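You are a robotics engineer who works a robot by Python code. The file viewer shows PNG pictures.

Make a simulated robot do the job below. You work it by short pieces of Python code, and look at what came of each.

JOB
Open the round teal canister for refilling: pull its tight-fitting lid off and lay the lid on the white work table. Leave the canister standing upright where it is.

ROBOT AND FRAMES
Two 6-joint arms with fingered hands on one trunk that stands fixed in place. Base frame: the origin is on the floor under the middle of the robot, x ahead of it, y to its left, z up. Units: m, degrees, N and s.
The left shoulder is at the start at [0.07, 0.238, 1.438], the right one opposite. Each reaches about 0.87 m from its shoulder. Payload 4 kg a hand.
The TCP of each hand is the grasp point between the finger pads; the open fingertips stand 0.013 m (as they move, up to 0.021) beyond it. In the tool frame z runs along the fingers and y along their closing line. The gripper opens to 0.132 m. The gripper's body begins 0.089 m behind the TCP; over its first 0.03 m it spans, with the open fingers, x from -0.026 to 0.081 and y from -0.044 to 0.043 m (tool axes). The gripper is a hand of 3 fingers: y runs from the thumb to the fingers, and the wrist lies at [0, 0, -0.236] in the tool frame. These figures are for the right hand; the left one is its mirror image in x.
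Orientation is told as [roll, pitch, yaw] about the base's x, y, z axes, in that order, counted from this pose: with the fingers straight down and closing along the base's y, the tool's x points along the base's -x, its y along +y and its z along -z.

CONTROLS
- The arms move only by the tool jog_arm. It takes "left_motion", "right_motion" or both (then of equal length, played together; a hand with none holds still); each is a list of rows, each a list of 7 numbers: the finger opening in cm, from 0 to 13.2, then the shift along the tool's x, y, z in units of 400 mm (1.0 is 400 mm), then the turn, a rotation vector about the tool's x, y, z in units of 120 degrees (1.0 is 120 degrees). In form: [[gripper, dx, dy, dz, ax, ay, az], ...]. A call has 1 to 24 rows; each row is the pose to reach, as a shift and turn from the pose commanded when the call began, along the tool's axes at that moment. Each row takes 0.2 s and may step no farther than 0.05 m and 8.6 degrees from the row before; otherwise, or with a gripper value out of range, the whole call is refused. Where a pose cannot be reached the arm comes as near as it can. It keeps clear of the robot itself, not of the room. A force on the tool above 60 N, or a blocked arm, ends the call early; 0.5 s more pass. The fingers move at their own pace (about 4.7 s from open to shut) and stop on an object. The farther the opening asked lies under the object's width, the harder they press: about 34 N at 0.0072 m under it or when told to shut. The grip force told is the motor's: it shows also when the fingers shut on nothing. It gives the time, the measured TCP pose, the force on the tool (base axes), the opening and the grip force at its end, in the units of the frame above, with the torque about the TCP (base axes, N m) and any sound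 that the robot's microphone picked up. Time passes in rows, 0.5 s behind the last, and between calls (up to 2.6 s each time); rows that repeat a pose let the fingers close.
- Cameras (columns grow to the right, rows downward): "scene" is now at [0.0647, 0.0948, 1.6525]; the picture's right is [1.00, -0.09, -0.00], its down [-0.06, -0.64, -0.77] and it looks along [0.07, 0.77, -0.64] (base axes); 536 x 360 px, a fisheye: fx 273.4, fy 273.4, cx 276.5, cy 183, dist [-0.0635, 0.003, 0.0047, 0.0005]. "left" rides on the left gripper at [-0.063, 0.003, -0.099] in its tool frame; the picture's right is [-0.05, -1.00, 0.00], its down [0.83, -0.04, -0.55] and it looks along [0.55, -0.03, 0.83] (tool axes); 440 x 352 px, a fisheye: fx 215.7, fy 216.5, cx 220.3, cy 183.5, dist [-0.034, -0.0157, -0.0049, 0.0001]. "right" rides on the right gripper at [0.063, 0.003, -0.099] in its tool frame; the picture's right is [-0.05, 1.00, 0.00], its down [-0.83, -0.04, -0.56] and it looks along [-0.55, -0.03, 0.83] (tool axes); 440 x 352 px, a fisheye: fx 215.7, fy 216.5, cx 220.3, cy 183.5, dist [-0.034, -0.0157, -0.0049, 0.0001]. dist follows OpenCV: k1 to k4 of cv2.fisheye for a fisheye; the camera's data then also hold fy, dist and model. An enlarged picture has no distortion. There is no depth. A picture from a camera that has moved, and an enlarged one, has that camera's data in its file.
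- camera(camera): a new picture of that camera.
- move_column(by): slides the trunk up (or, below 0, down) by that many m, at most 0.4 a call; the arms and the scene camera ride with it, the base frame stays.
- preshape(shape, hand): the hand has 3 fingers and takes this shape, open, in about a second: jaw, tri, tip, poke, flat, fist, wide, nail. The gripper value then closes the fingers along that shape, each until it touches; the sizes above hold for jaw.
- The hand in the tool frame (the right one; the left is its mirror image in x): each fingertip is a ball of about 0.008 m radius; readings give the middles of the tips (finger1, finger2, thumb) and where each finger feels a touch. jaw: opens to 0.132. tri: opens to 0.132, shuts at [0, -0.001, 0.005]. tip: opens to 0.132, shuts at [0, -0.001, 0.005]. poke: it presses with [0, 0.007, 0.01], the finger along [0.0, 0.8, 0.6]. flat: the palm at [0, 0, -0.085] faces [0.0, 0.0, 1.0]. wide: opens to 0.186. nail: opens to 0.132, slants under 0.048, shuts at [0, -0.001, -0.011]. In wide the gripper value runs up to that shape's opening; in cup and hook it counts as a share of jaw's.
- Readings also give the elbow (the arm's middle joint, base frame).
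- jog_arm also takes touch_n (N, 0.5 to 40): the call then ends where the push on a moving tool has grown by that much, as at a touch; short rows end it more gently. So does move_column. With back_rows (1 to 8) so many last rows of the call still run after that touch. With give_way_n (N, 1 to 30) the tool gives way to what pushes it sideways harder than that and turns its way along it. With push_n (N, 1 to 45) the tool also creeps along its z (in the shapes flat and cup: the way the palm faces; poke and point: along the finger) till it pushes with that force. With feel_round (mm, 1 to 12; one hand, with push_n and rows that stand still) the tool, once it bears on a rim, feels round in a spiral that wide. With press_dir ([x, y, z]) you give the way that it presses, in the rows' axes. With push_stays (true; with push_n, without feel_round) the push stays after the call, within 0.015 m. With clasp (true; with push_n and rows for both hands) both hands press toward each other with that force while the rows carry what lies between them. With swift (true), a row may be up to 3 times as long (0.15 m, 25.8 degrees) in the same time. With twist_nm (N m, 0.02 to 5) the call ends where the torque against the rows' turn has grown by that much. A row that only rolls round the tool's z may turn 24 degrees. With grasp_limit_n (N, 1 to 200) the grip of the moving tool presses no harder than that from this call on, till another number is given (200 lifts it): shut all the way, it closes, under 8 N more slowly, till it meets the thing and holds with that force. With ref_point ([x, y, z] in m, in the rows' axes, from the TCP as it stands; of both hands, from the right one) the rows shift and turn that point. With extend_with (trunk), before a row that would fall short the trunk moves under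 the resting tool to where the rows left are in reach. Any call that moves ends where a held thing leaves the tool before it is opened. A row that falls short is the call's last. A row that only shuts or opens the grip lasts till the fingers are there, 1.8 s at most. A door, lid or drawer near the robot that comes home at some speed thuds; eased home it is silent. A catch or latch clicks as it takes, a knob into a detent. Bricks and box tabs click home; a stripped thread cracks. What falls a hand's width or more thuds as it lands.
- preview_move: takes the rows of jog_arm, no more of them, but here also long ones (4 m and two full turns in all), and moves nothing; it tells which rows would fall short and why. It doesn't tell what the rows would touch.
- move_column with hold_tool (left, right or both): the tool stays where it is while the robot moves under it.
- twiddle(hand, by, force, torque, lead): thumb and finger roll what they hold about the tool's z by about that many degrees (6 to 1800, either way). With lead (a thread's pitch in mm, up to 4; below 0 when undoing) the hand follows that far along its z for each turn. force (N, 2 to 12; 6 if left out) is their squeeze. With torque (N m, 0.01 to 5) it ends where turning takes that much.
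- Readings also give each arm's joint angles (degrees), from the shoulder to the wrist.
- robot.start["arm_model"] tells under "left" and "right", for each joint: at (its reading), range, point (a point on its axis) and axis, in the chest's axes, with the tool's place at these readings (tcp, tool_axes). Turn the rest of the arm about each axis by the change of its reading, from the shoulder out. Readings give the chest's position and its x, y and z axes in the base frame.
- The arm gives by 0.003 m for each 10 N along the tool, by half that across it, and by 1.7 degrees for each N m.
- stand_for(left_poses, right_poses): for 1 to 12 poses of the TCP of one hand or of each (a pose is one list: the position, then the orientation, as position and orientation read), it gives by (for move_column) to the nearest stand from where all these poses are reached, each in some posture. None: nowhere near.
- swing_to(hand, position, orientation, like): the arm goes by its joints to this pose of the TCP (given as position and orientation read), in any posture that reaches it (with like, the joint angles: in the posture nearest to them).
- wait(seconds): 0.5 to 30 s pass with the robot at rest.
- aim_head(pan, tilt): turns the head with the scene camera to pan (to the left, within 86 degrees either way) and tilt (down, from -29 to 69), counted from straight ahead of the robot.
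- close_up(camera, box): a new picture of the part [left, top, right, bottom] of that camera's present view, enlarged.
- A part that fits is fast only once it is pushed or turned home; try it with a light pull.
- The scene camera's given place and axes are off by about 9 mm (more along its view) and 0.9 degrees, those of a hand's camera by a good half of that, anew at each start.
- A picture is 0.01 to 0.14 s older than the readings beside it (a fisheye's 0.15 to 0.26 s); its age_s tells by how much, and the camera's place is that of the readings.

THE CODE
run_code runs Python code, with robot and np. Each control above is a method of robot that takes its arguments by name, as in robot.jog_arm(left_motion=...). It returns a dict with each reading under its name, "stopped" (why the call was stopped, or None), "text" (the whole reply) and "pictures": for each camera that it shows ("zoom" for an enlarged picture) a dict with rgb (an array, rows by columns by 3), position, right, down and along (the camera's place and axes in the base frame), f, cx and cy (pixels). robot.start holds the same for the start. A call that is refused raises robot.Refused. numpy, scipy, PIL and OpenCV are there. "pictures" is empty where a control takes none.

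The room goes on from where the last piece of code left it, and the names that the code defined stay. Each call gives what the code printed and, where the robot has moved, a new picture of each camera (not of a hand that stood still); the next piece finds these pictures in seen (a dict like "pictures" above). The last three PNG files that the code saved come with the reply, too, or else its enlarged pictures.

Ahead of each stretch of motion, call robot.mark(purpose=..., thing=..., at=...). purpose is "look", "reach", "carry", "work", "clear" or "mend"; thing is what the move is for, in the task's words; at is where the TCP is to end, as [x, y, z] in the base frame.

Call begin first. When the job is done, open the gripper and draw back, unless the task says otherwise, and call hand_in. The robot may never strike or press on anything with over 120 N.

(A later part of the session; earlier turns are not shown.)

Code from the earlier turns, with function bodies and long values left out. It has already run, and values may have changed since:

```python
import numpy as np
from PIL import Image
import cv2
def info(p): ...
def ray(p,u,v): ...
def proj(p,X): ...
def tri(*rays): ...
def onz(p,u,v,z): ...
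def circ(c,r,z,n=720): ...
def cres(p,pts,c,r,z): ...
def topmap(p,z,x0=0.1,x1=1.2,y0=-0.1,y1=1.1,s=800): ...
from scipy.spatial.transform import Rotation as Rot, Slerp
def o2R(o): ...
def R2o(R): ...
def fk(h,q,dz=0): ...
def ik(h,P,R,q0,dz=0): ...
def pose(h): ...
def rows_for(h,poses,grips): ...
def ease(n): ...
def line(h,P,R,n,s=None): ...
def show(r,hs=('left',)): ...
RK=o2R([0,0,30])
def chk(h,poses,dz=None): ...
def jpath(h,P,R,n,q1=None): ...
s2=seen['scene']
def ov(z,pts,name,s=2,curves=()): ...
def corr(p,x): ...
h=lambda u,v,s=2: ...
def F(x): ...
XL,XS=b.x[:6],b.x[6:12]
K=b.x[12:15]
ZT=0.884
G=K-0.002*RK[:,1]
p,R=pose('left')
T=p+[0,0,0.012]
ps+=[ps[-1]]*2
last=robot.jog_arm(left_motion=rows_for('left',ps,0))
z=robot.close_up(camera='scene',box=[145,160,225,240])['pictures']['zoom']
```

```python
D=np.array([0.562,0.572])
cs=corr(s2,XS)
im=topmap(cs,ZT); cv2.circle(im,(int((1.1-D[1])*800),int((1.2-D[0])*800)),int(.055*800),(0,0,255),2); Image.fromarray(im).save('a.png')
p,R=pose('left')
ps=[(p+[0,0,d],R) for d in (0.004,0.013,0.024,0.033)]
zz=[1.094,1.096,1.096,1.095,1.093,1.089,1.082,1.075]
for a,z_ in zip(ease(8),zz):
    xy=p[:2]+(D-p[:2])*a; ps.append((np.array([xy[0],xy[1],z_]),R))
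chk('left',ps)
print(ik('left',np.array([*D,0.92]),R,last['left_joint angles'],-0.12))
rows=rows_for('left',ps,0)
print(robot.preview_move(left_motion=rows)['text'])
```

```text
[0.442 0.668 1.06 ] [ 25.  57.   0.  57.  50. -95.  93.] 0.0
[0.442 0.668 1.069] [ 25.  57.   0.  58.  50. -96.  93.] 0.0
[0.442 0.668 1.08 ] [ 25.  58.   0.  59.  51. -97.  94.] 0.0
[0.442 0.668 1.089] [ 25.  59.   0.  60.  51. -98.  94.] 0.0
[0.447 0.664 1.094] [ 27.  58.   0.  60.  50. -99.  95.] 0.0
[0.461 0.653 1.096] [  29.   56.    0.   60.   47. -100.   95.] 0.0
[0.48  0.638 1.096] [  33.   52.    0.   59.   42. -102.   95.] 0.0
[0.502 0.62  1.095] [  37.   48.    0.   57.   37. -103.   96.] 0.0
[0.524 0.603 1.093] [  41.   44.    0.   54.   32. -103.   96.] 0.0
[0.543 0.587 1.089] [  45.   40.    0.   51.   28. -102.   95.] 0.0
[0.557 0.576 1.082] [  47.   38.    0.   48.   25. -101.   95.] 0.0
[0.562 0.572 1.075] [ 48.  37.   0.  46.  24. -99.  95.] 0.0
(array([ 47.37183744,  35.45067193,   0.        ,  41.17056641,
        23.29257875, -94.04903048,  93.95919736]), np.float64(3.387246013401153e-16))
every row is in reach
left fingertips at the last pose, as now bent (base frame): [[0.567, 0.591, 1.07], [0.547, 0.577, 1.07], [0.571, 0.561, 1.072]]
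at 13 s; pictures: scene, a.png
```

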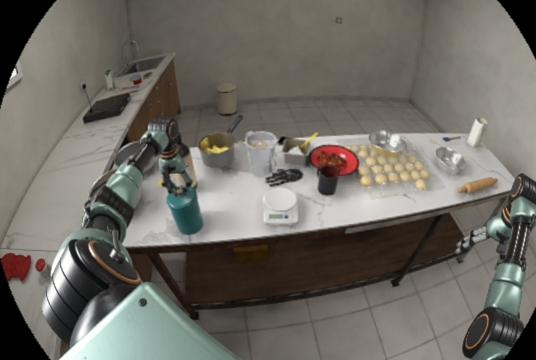

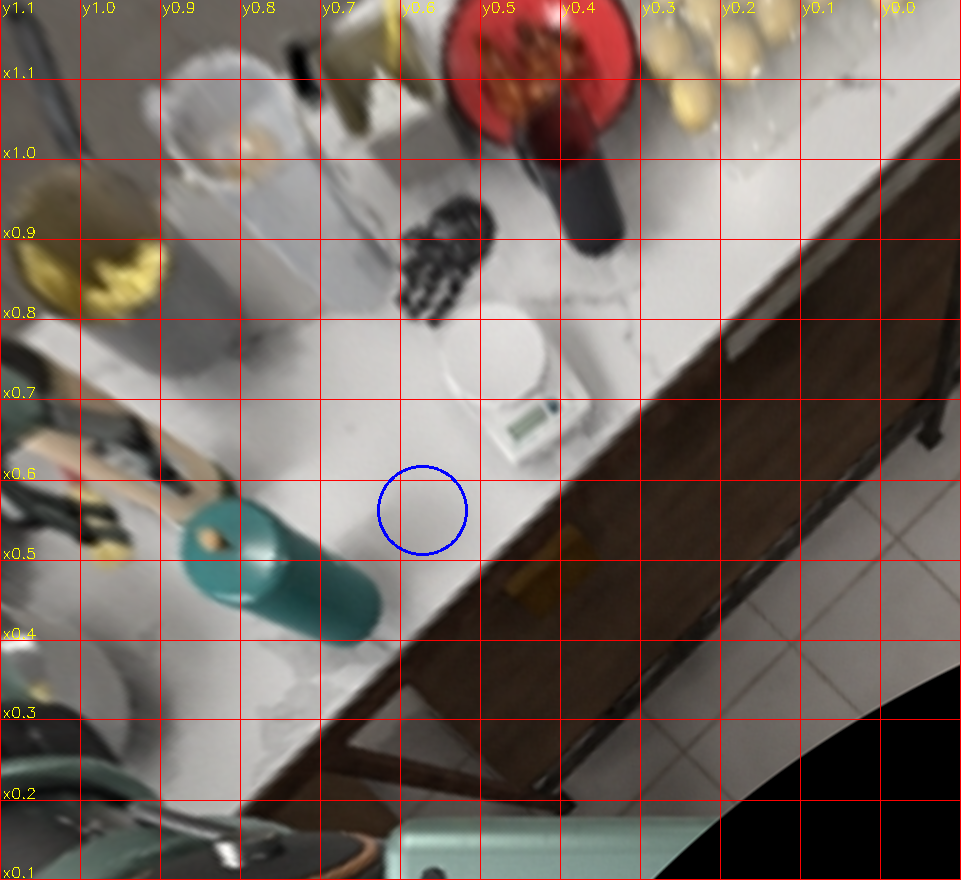

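```python
robot.mark(purpose='carry',thing='lid of the teal canister',at=[0.562,0.572,0.927])
last=robot.jog_arm(left_motion=rows); show(last)
if last['stopped'] is None and last['left_grip_width']>0.008:
    last=robot.move_column(by=-0.12); show(last)
z=robot.close_up(camera='scene',box=[140,120,300,240])['pictures']['zoom']
ov(corr(z,XS),[],'a.png',curves=[circ(K,.0517,ZT),circ(D,.054,ZT)])
```

```text
stopped: None
clock: 15.4
left_position: [0.5631, 0.5721, 1.0753]
left_orientation: [0.5, 0.0, 29.9]
left_wrist_force: [0.3, 0.6, -0.4]
left_moment: [-0.02, -0.01, -0.01]
left_grip_width: 0.0128
left_grip_force: 17.9
left_shape: jaw
left_fingertips: [[-0.0122, 0.0136, 0.0052], [0.0125, 0.0119, 0.0051], [0.0001, -0.0144, 0.003]]
left_touch: [[-0.0088, 0.0092, 0.0076], [0.0068, 0.0086, 0.0064], [0.0003, -0.008, 0.0044]]
left_joint angles: [46.5, 37.1, 0.0, 48.6, 24.6, -100.3, 95.9]
left_elbow: [0.2797, 0.4297, 1.2834]
left joints allow a turn about the tool's z of: [260.0, -70.0]
chest position: [0.0059, 0.0021, 1.4374]
stopped: None
clock: 17.4
left_position: [0.5622, 0.573, 0.9564]
left_orientation: [0.4, -0.1, 29.9]
left_wrist_force: [-0.8, -0.1, -0.8]
left_moment: [-0.01, -0.02, 0.01]
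left_grip_width: 0.0123
left_grip_force: 25.0
left_shape: jaw
left_fingertips: [[-0.0122, 0.0136, 0.0052], [0.0111, 0.0112, 0.0052], [0.0001, -0.0144, 0.003]]
left_touch: [[-0.0093, 0.0098, 0.0069], [0.0073, 0.008, 0.0061], [0.0003, -0.008, 0.0054]]
left_joint angles: [46.6, 37.1, 0.0, 48.6, 24.6, -100.2, 95.9]
left_elbow: [0.2733, 0.4325, 1.1671]
chest position: [0.0049, 0.0014, 1.3173]
at 17 s; pictures: scene, right, left, a.png
```

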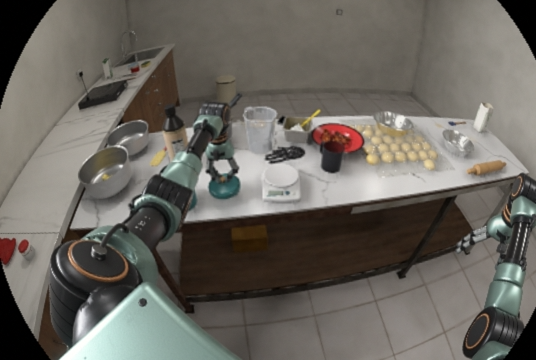

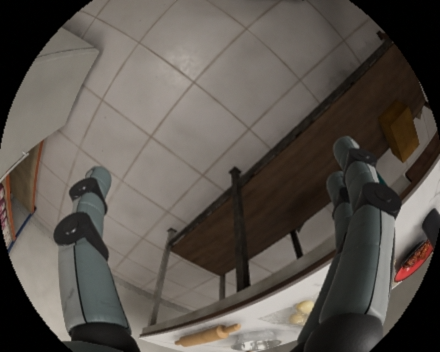

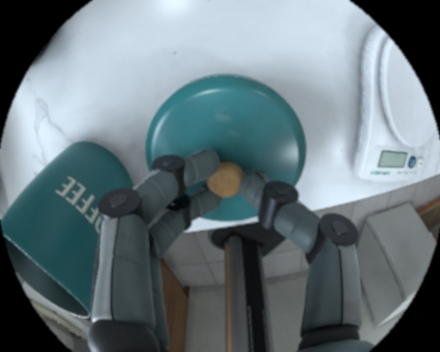

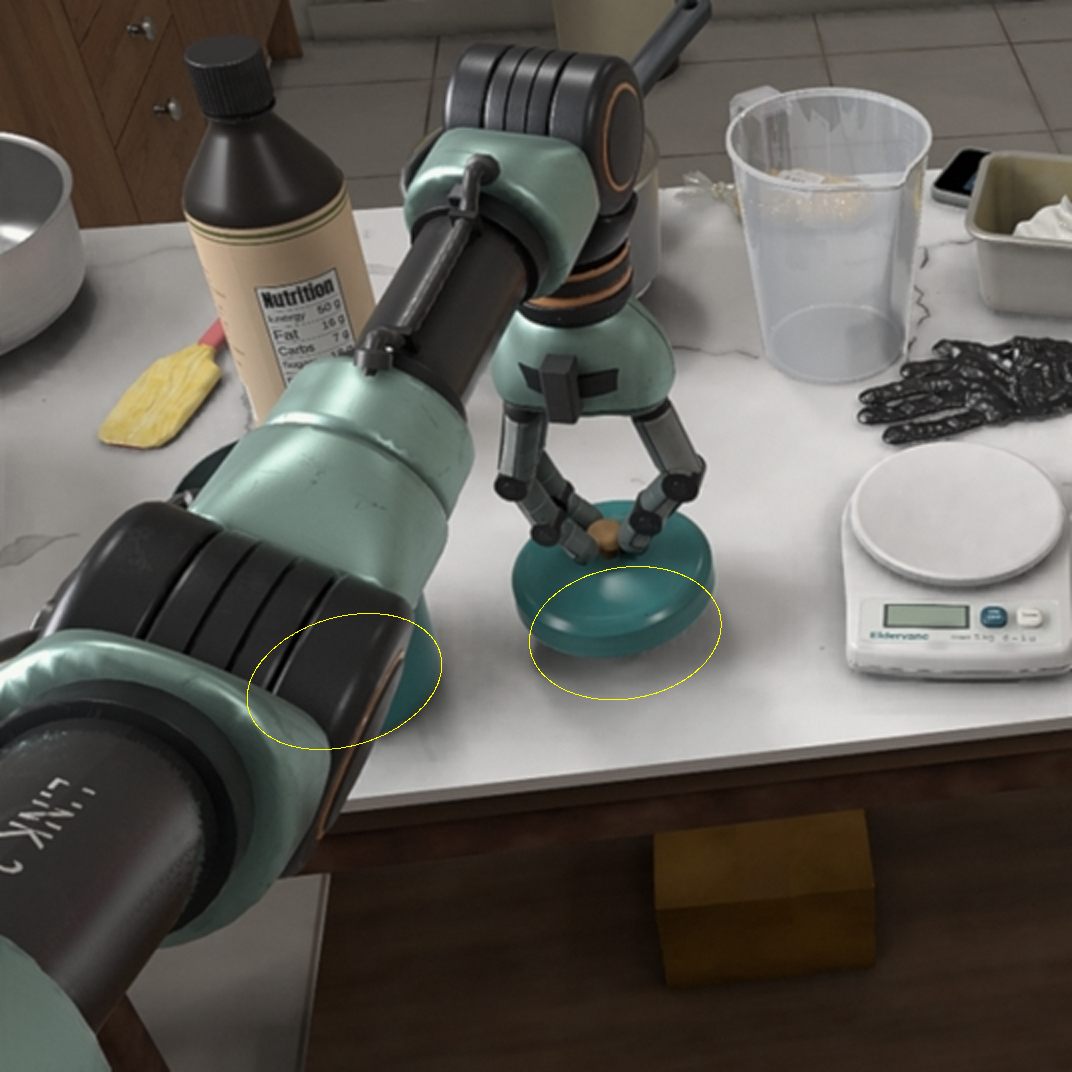

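```python
p,R=pose('left')
zs_=[0.951,0.946,0.941,0.937,0.934,0.932,0.930,0.9285,0.927,0.9255,0.924,0.9225,0.921,0.9195]
robot.mark(purpose='carry',thing='lid of the teal canister',at=[0.562,0.573,0.927])
last=robot.jog_arm(left_motion=rows_for('left',[(np.array([p[0],p[1],z_]),R) for z_ in zs_],0),touch_n=2.5); show(last)
z=robot.close_up(camera='scene',box=[180,140,270,220])['pictures']['zoom']
ov(corr(z,XS),[],'a.png',curves=[circ(D,.054,ZT)])
```

```text
stopped: stopped in row 13 (left hand): the force on the tool changed by as much as was asked; the commanded pose now lies on the row's line, as far along as the tool got
clock: 20.5
left_position: [0.5624, 0.5728, 0.924]
left_orientation: [0.4, 0.0, 29.9]
left_wrist_force: [-1.2, 0.2, 0.3]
left_moment: [0.0, 0.03, 0.02]
left_grip_width: 0.0129
left_grip_force: 21.5
left_shape: jaw
left_fingertips: [[-0.0116, 0.0132, 0.0051], [0.012, 0.0112, 0.0042], [0.0001, -0.0144, 0.003]]
left_touch: [[-0.0094, 0.0092, 0.007], [0.007, 0.0082, 0.0054], [-0.0002, -0.009, 0.0055]]
left_joint angles: [45.8, 35.9, 0.0, 44.5, 23.9, -95.5, 95.0]
left_elbow: [0.2771, 0.4274, 1.1596]
left joints allow a turn about the tool's z of: [260.0, -70.0]
chest position: [0.0051, 0.0013, 1.3172]
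stopped in row 13 (left hand): the force on the tool changed by as much as was asked; the commanded pose now lies on the row's line, as far along as the tool got
at 20 s; pictures: scene, left, a.png
```

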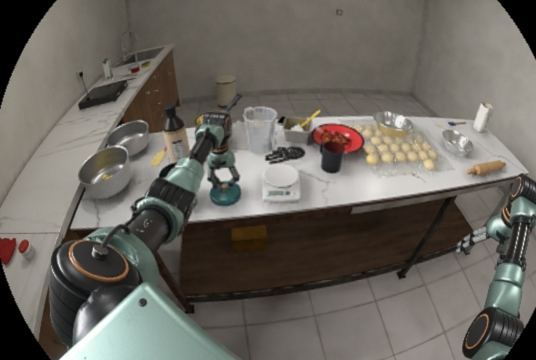

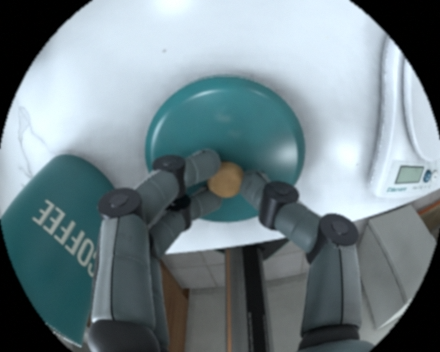

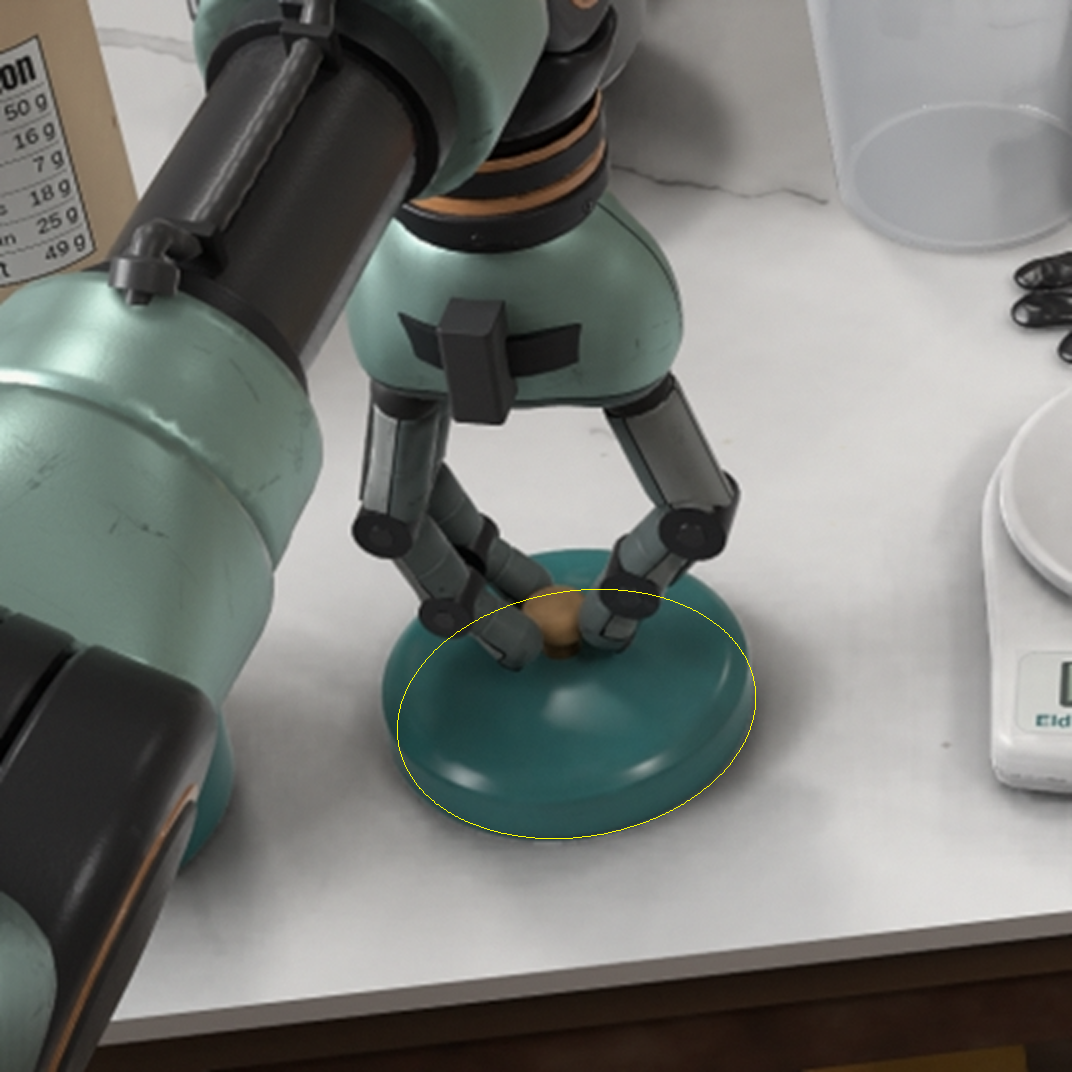

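```python
p,R=pose('left')
E=np.array([0.575,0.42,1.06]); RE=o2R([0,-30,22]); rv=Rot.from_matrix(R.T@RE).as_rotvec()
C1=p+[0,0,0.10]; C2=np.array([p[0]+0.01,p[1]-0.01,1.06])
ps=[(p,R)]; gs=[4.2]
for a in ease(12):
    q=(1-a)**3*p+3*a*(1-a)**2*C1+3*a*a*(1-a)*C2+a**3*E
    ps.append((q,R@Rot.from_rotvec(rv*a**1.5).as_matrix())); gs.append(4.2+4*a)
rows=rows_for('left',ps,gs)
pv=robot.preview_move(left_motion=rows); print(pv['text'])
q=last['left_joint angles']
for P_,R_ in ps:
    q,e=ik('left',P_,R_,q,-0.12); print(np.round(P_,3),np.round(q),np.round(fk('left',q,-0.12)[2][3],2))
if 'fall short' not in pv['text']:
    robot.mark(purpose='clear',thing='lid of the teal canister',at=[float(x) for x in E])
    last=robot.jog_arm(left_motion=rows); show(last)
    z=robot.close_up(camera='scene',box=[135,120,275,230])['pictures']['zoom']
    ov(corr(z,XS),[],'a.png',curves=[circ(K,.0517,ZT),circ(D,.054,ZT)])
```

```text
every row is in reach
left fingertips at the last pose, as now bent (base frame): [[0.583, 0.437, 1.062], [0.564, 0.427, 1.051], [0.582, 0.408, 1.058]]
[0.562 0.573 0.924] [ 48.  35.   0.  42.  23. -95.  94.] [0.28 0.42 1.16]
[0.562 0.573 0.93 ] [ 47.  36.   0.  43.  23. -96.  94.] [0.28 0.42 1.16]
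[0.563 0.573 0.945] [ 47.  36.   0.  46.  24. -98.  95.] [0.28 0.43 1.16]
[0.563 0.572 0.966] [  46.   38.    0.   52.   25. -101.   96.] [0.27 0.43 1.16]
[0.564 0.569 0.989] [  44.   39.    0.   58.   27. -103.   98.] [0.27 0.44 1.16]
[0.566 0.562 1.011] [  42.   40.    0.   65.   30. -105.  101.] [0.26 0.45 1.15]
[0.568 0.55  1.03 ] [  39.   42.    0.   73.   32. -105.  104.] [0.24 0.45 1.15]
[0.57  0.531 1.043] [  35.   42.    0.   81.   34. -105.  108.] [0.23 0.45 1.14]
[0.572 0.506 1.052] [  32.   42.    0.   90.   34. -104.  112.] [0.22 0.45 1.13]
[0.573 0.478 1.057] [  28.   41.    0.   97.   32. -103.  115.] [0.21 0.45 1.12]
[0.574 0.45  1.059] [  26.   38.    0.  103.   29. -103.  117.] [0.21 0.43 1.1 ]
[0.575 0.428 1.06 ] [  25.   35.    0.  107.   25. -103.  117.] [0.21 0.42 1.09]
[0.575 0.42  1.06 ] [  24.   33.    0.  108.   23. -103.  117.] [0.21 0.41 1.09]
stopped: None
clock: 25.0
left_position: [0.5757, 0.4188, 1.0613]
left_orientation: [-0.3, -30.1, 22.3]
left_wrist_force: [0.0, -0.9, -0.4]
left_moment: [0.03, -0.03, -0.02]
left_grip_width: 0.081
left_grip_force: 0.0
left_shape: jaw
left_fingertips: [[-0.0123, 0.0489, 0.0046], [0.0117, 0.0484, 0.0041], [-0.0002, -0.0496, 0.0035]]
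left_joint angles: [23.6, 33.8, 0.0, 109.2, 23.5, -102.8, 118.0]
left_elbow: [0.2056, 0.4137, 1.0872]
left joints allow a turn about the tool's z of: [290.0, -50.0]
chest position: [0.0052, 0.0003, 1.3185]
at 25 s; pictures: scene, left, a.png
```

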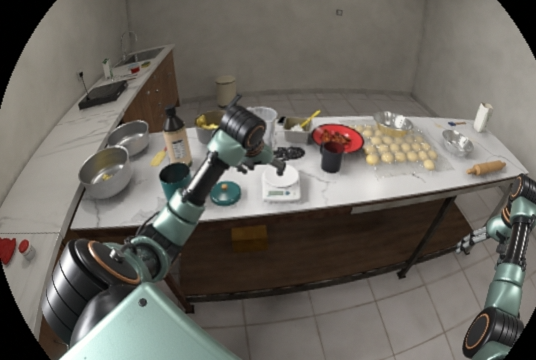

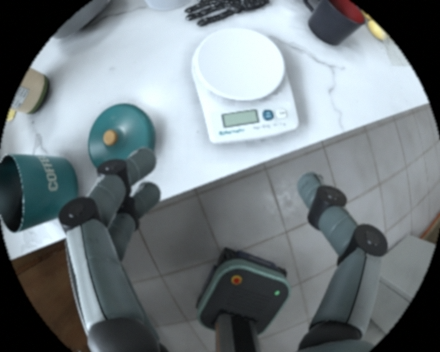

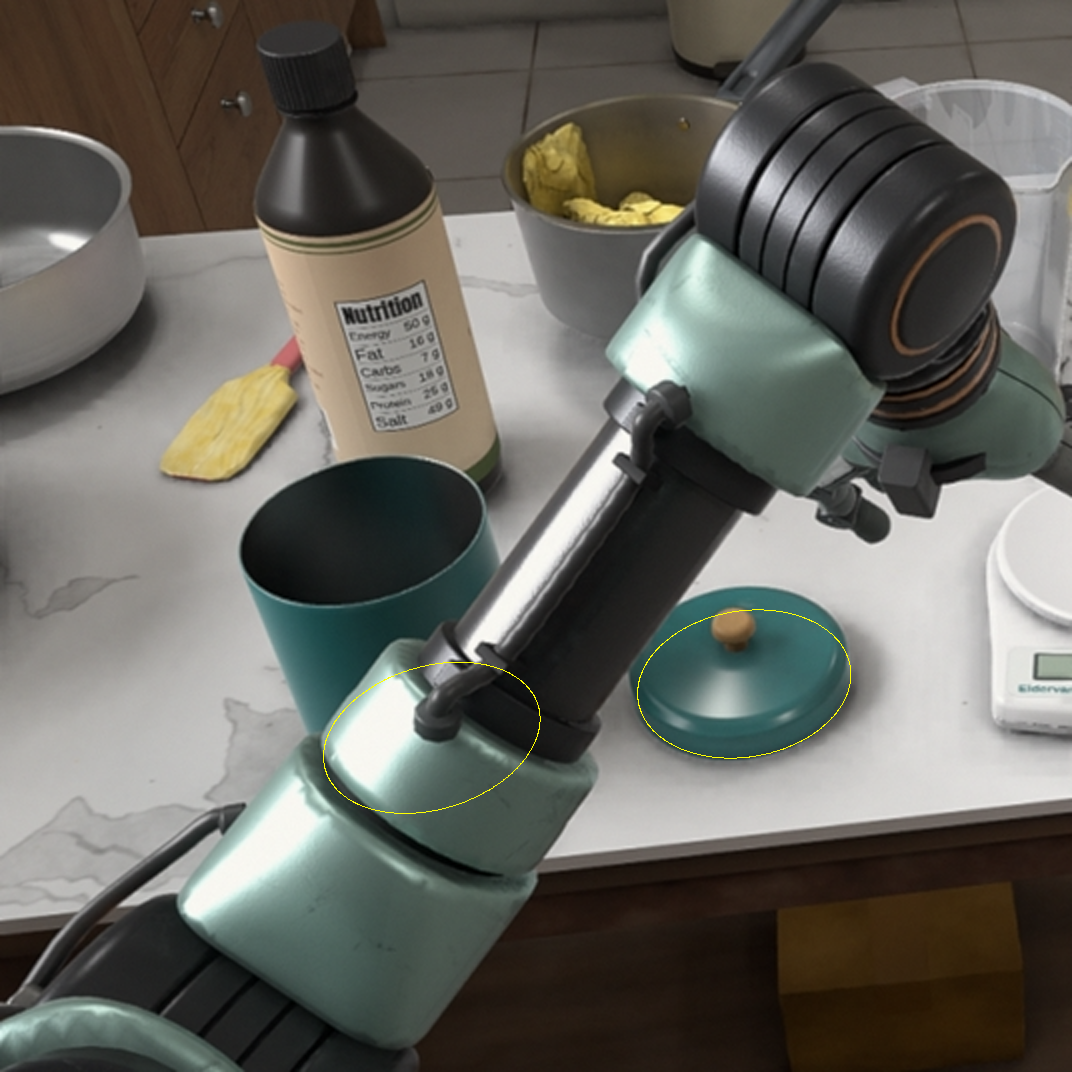

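Request:
hand_in()

```text
Handed in.
```

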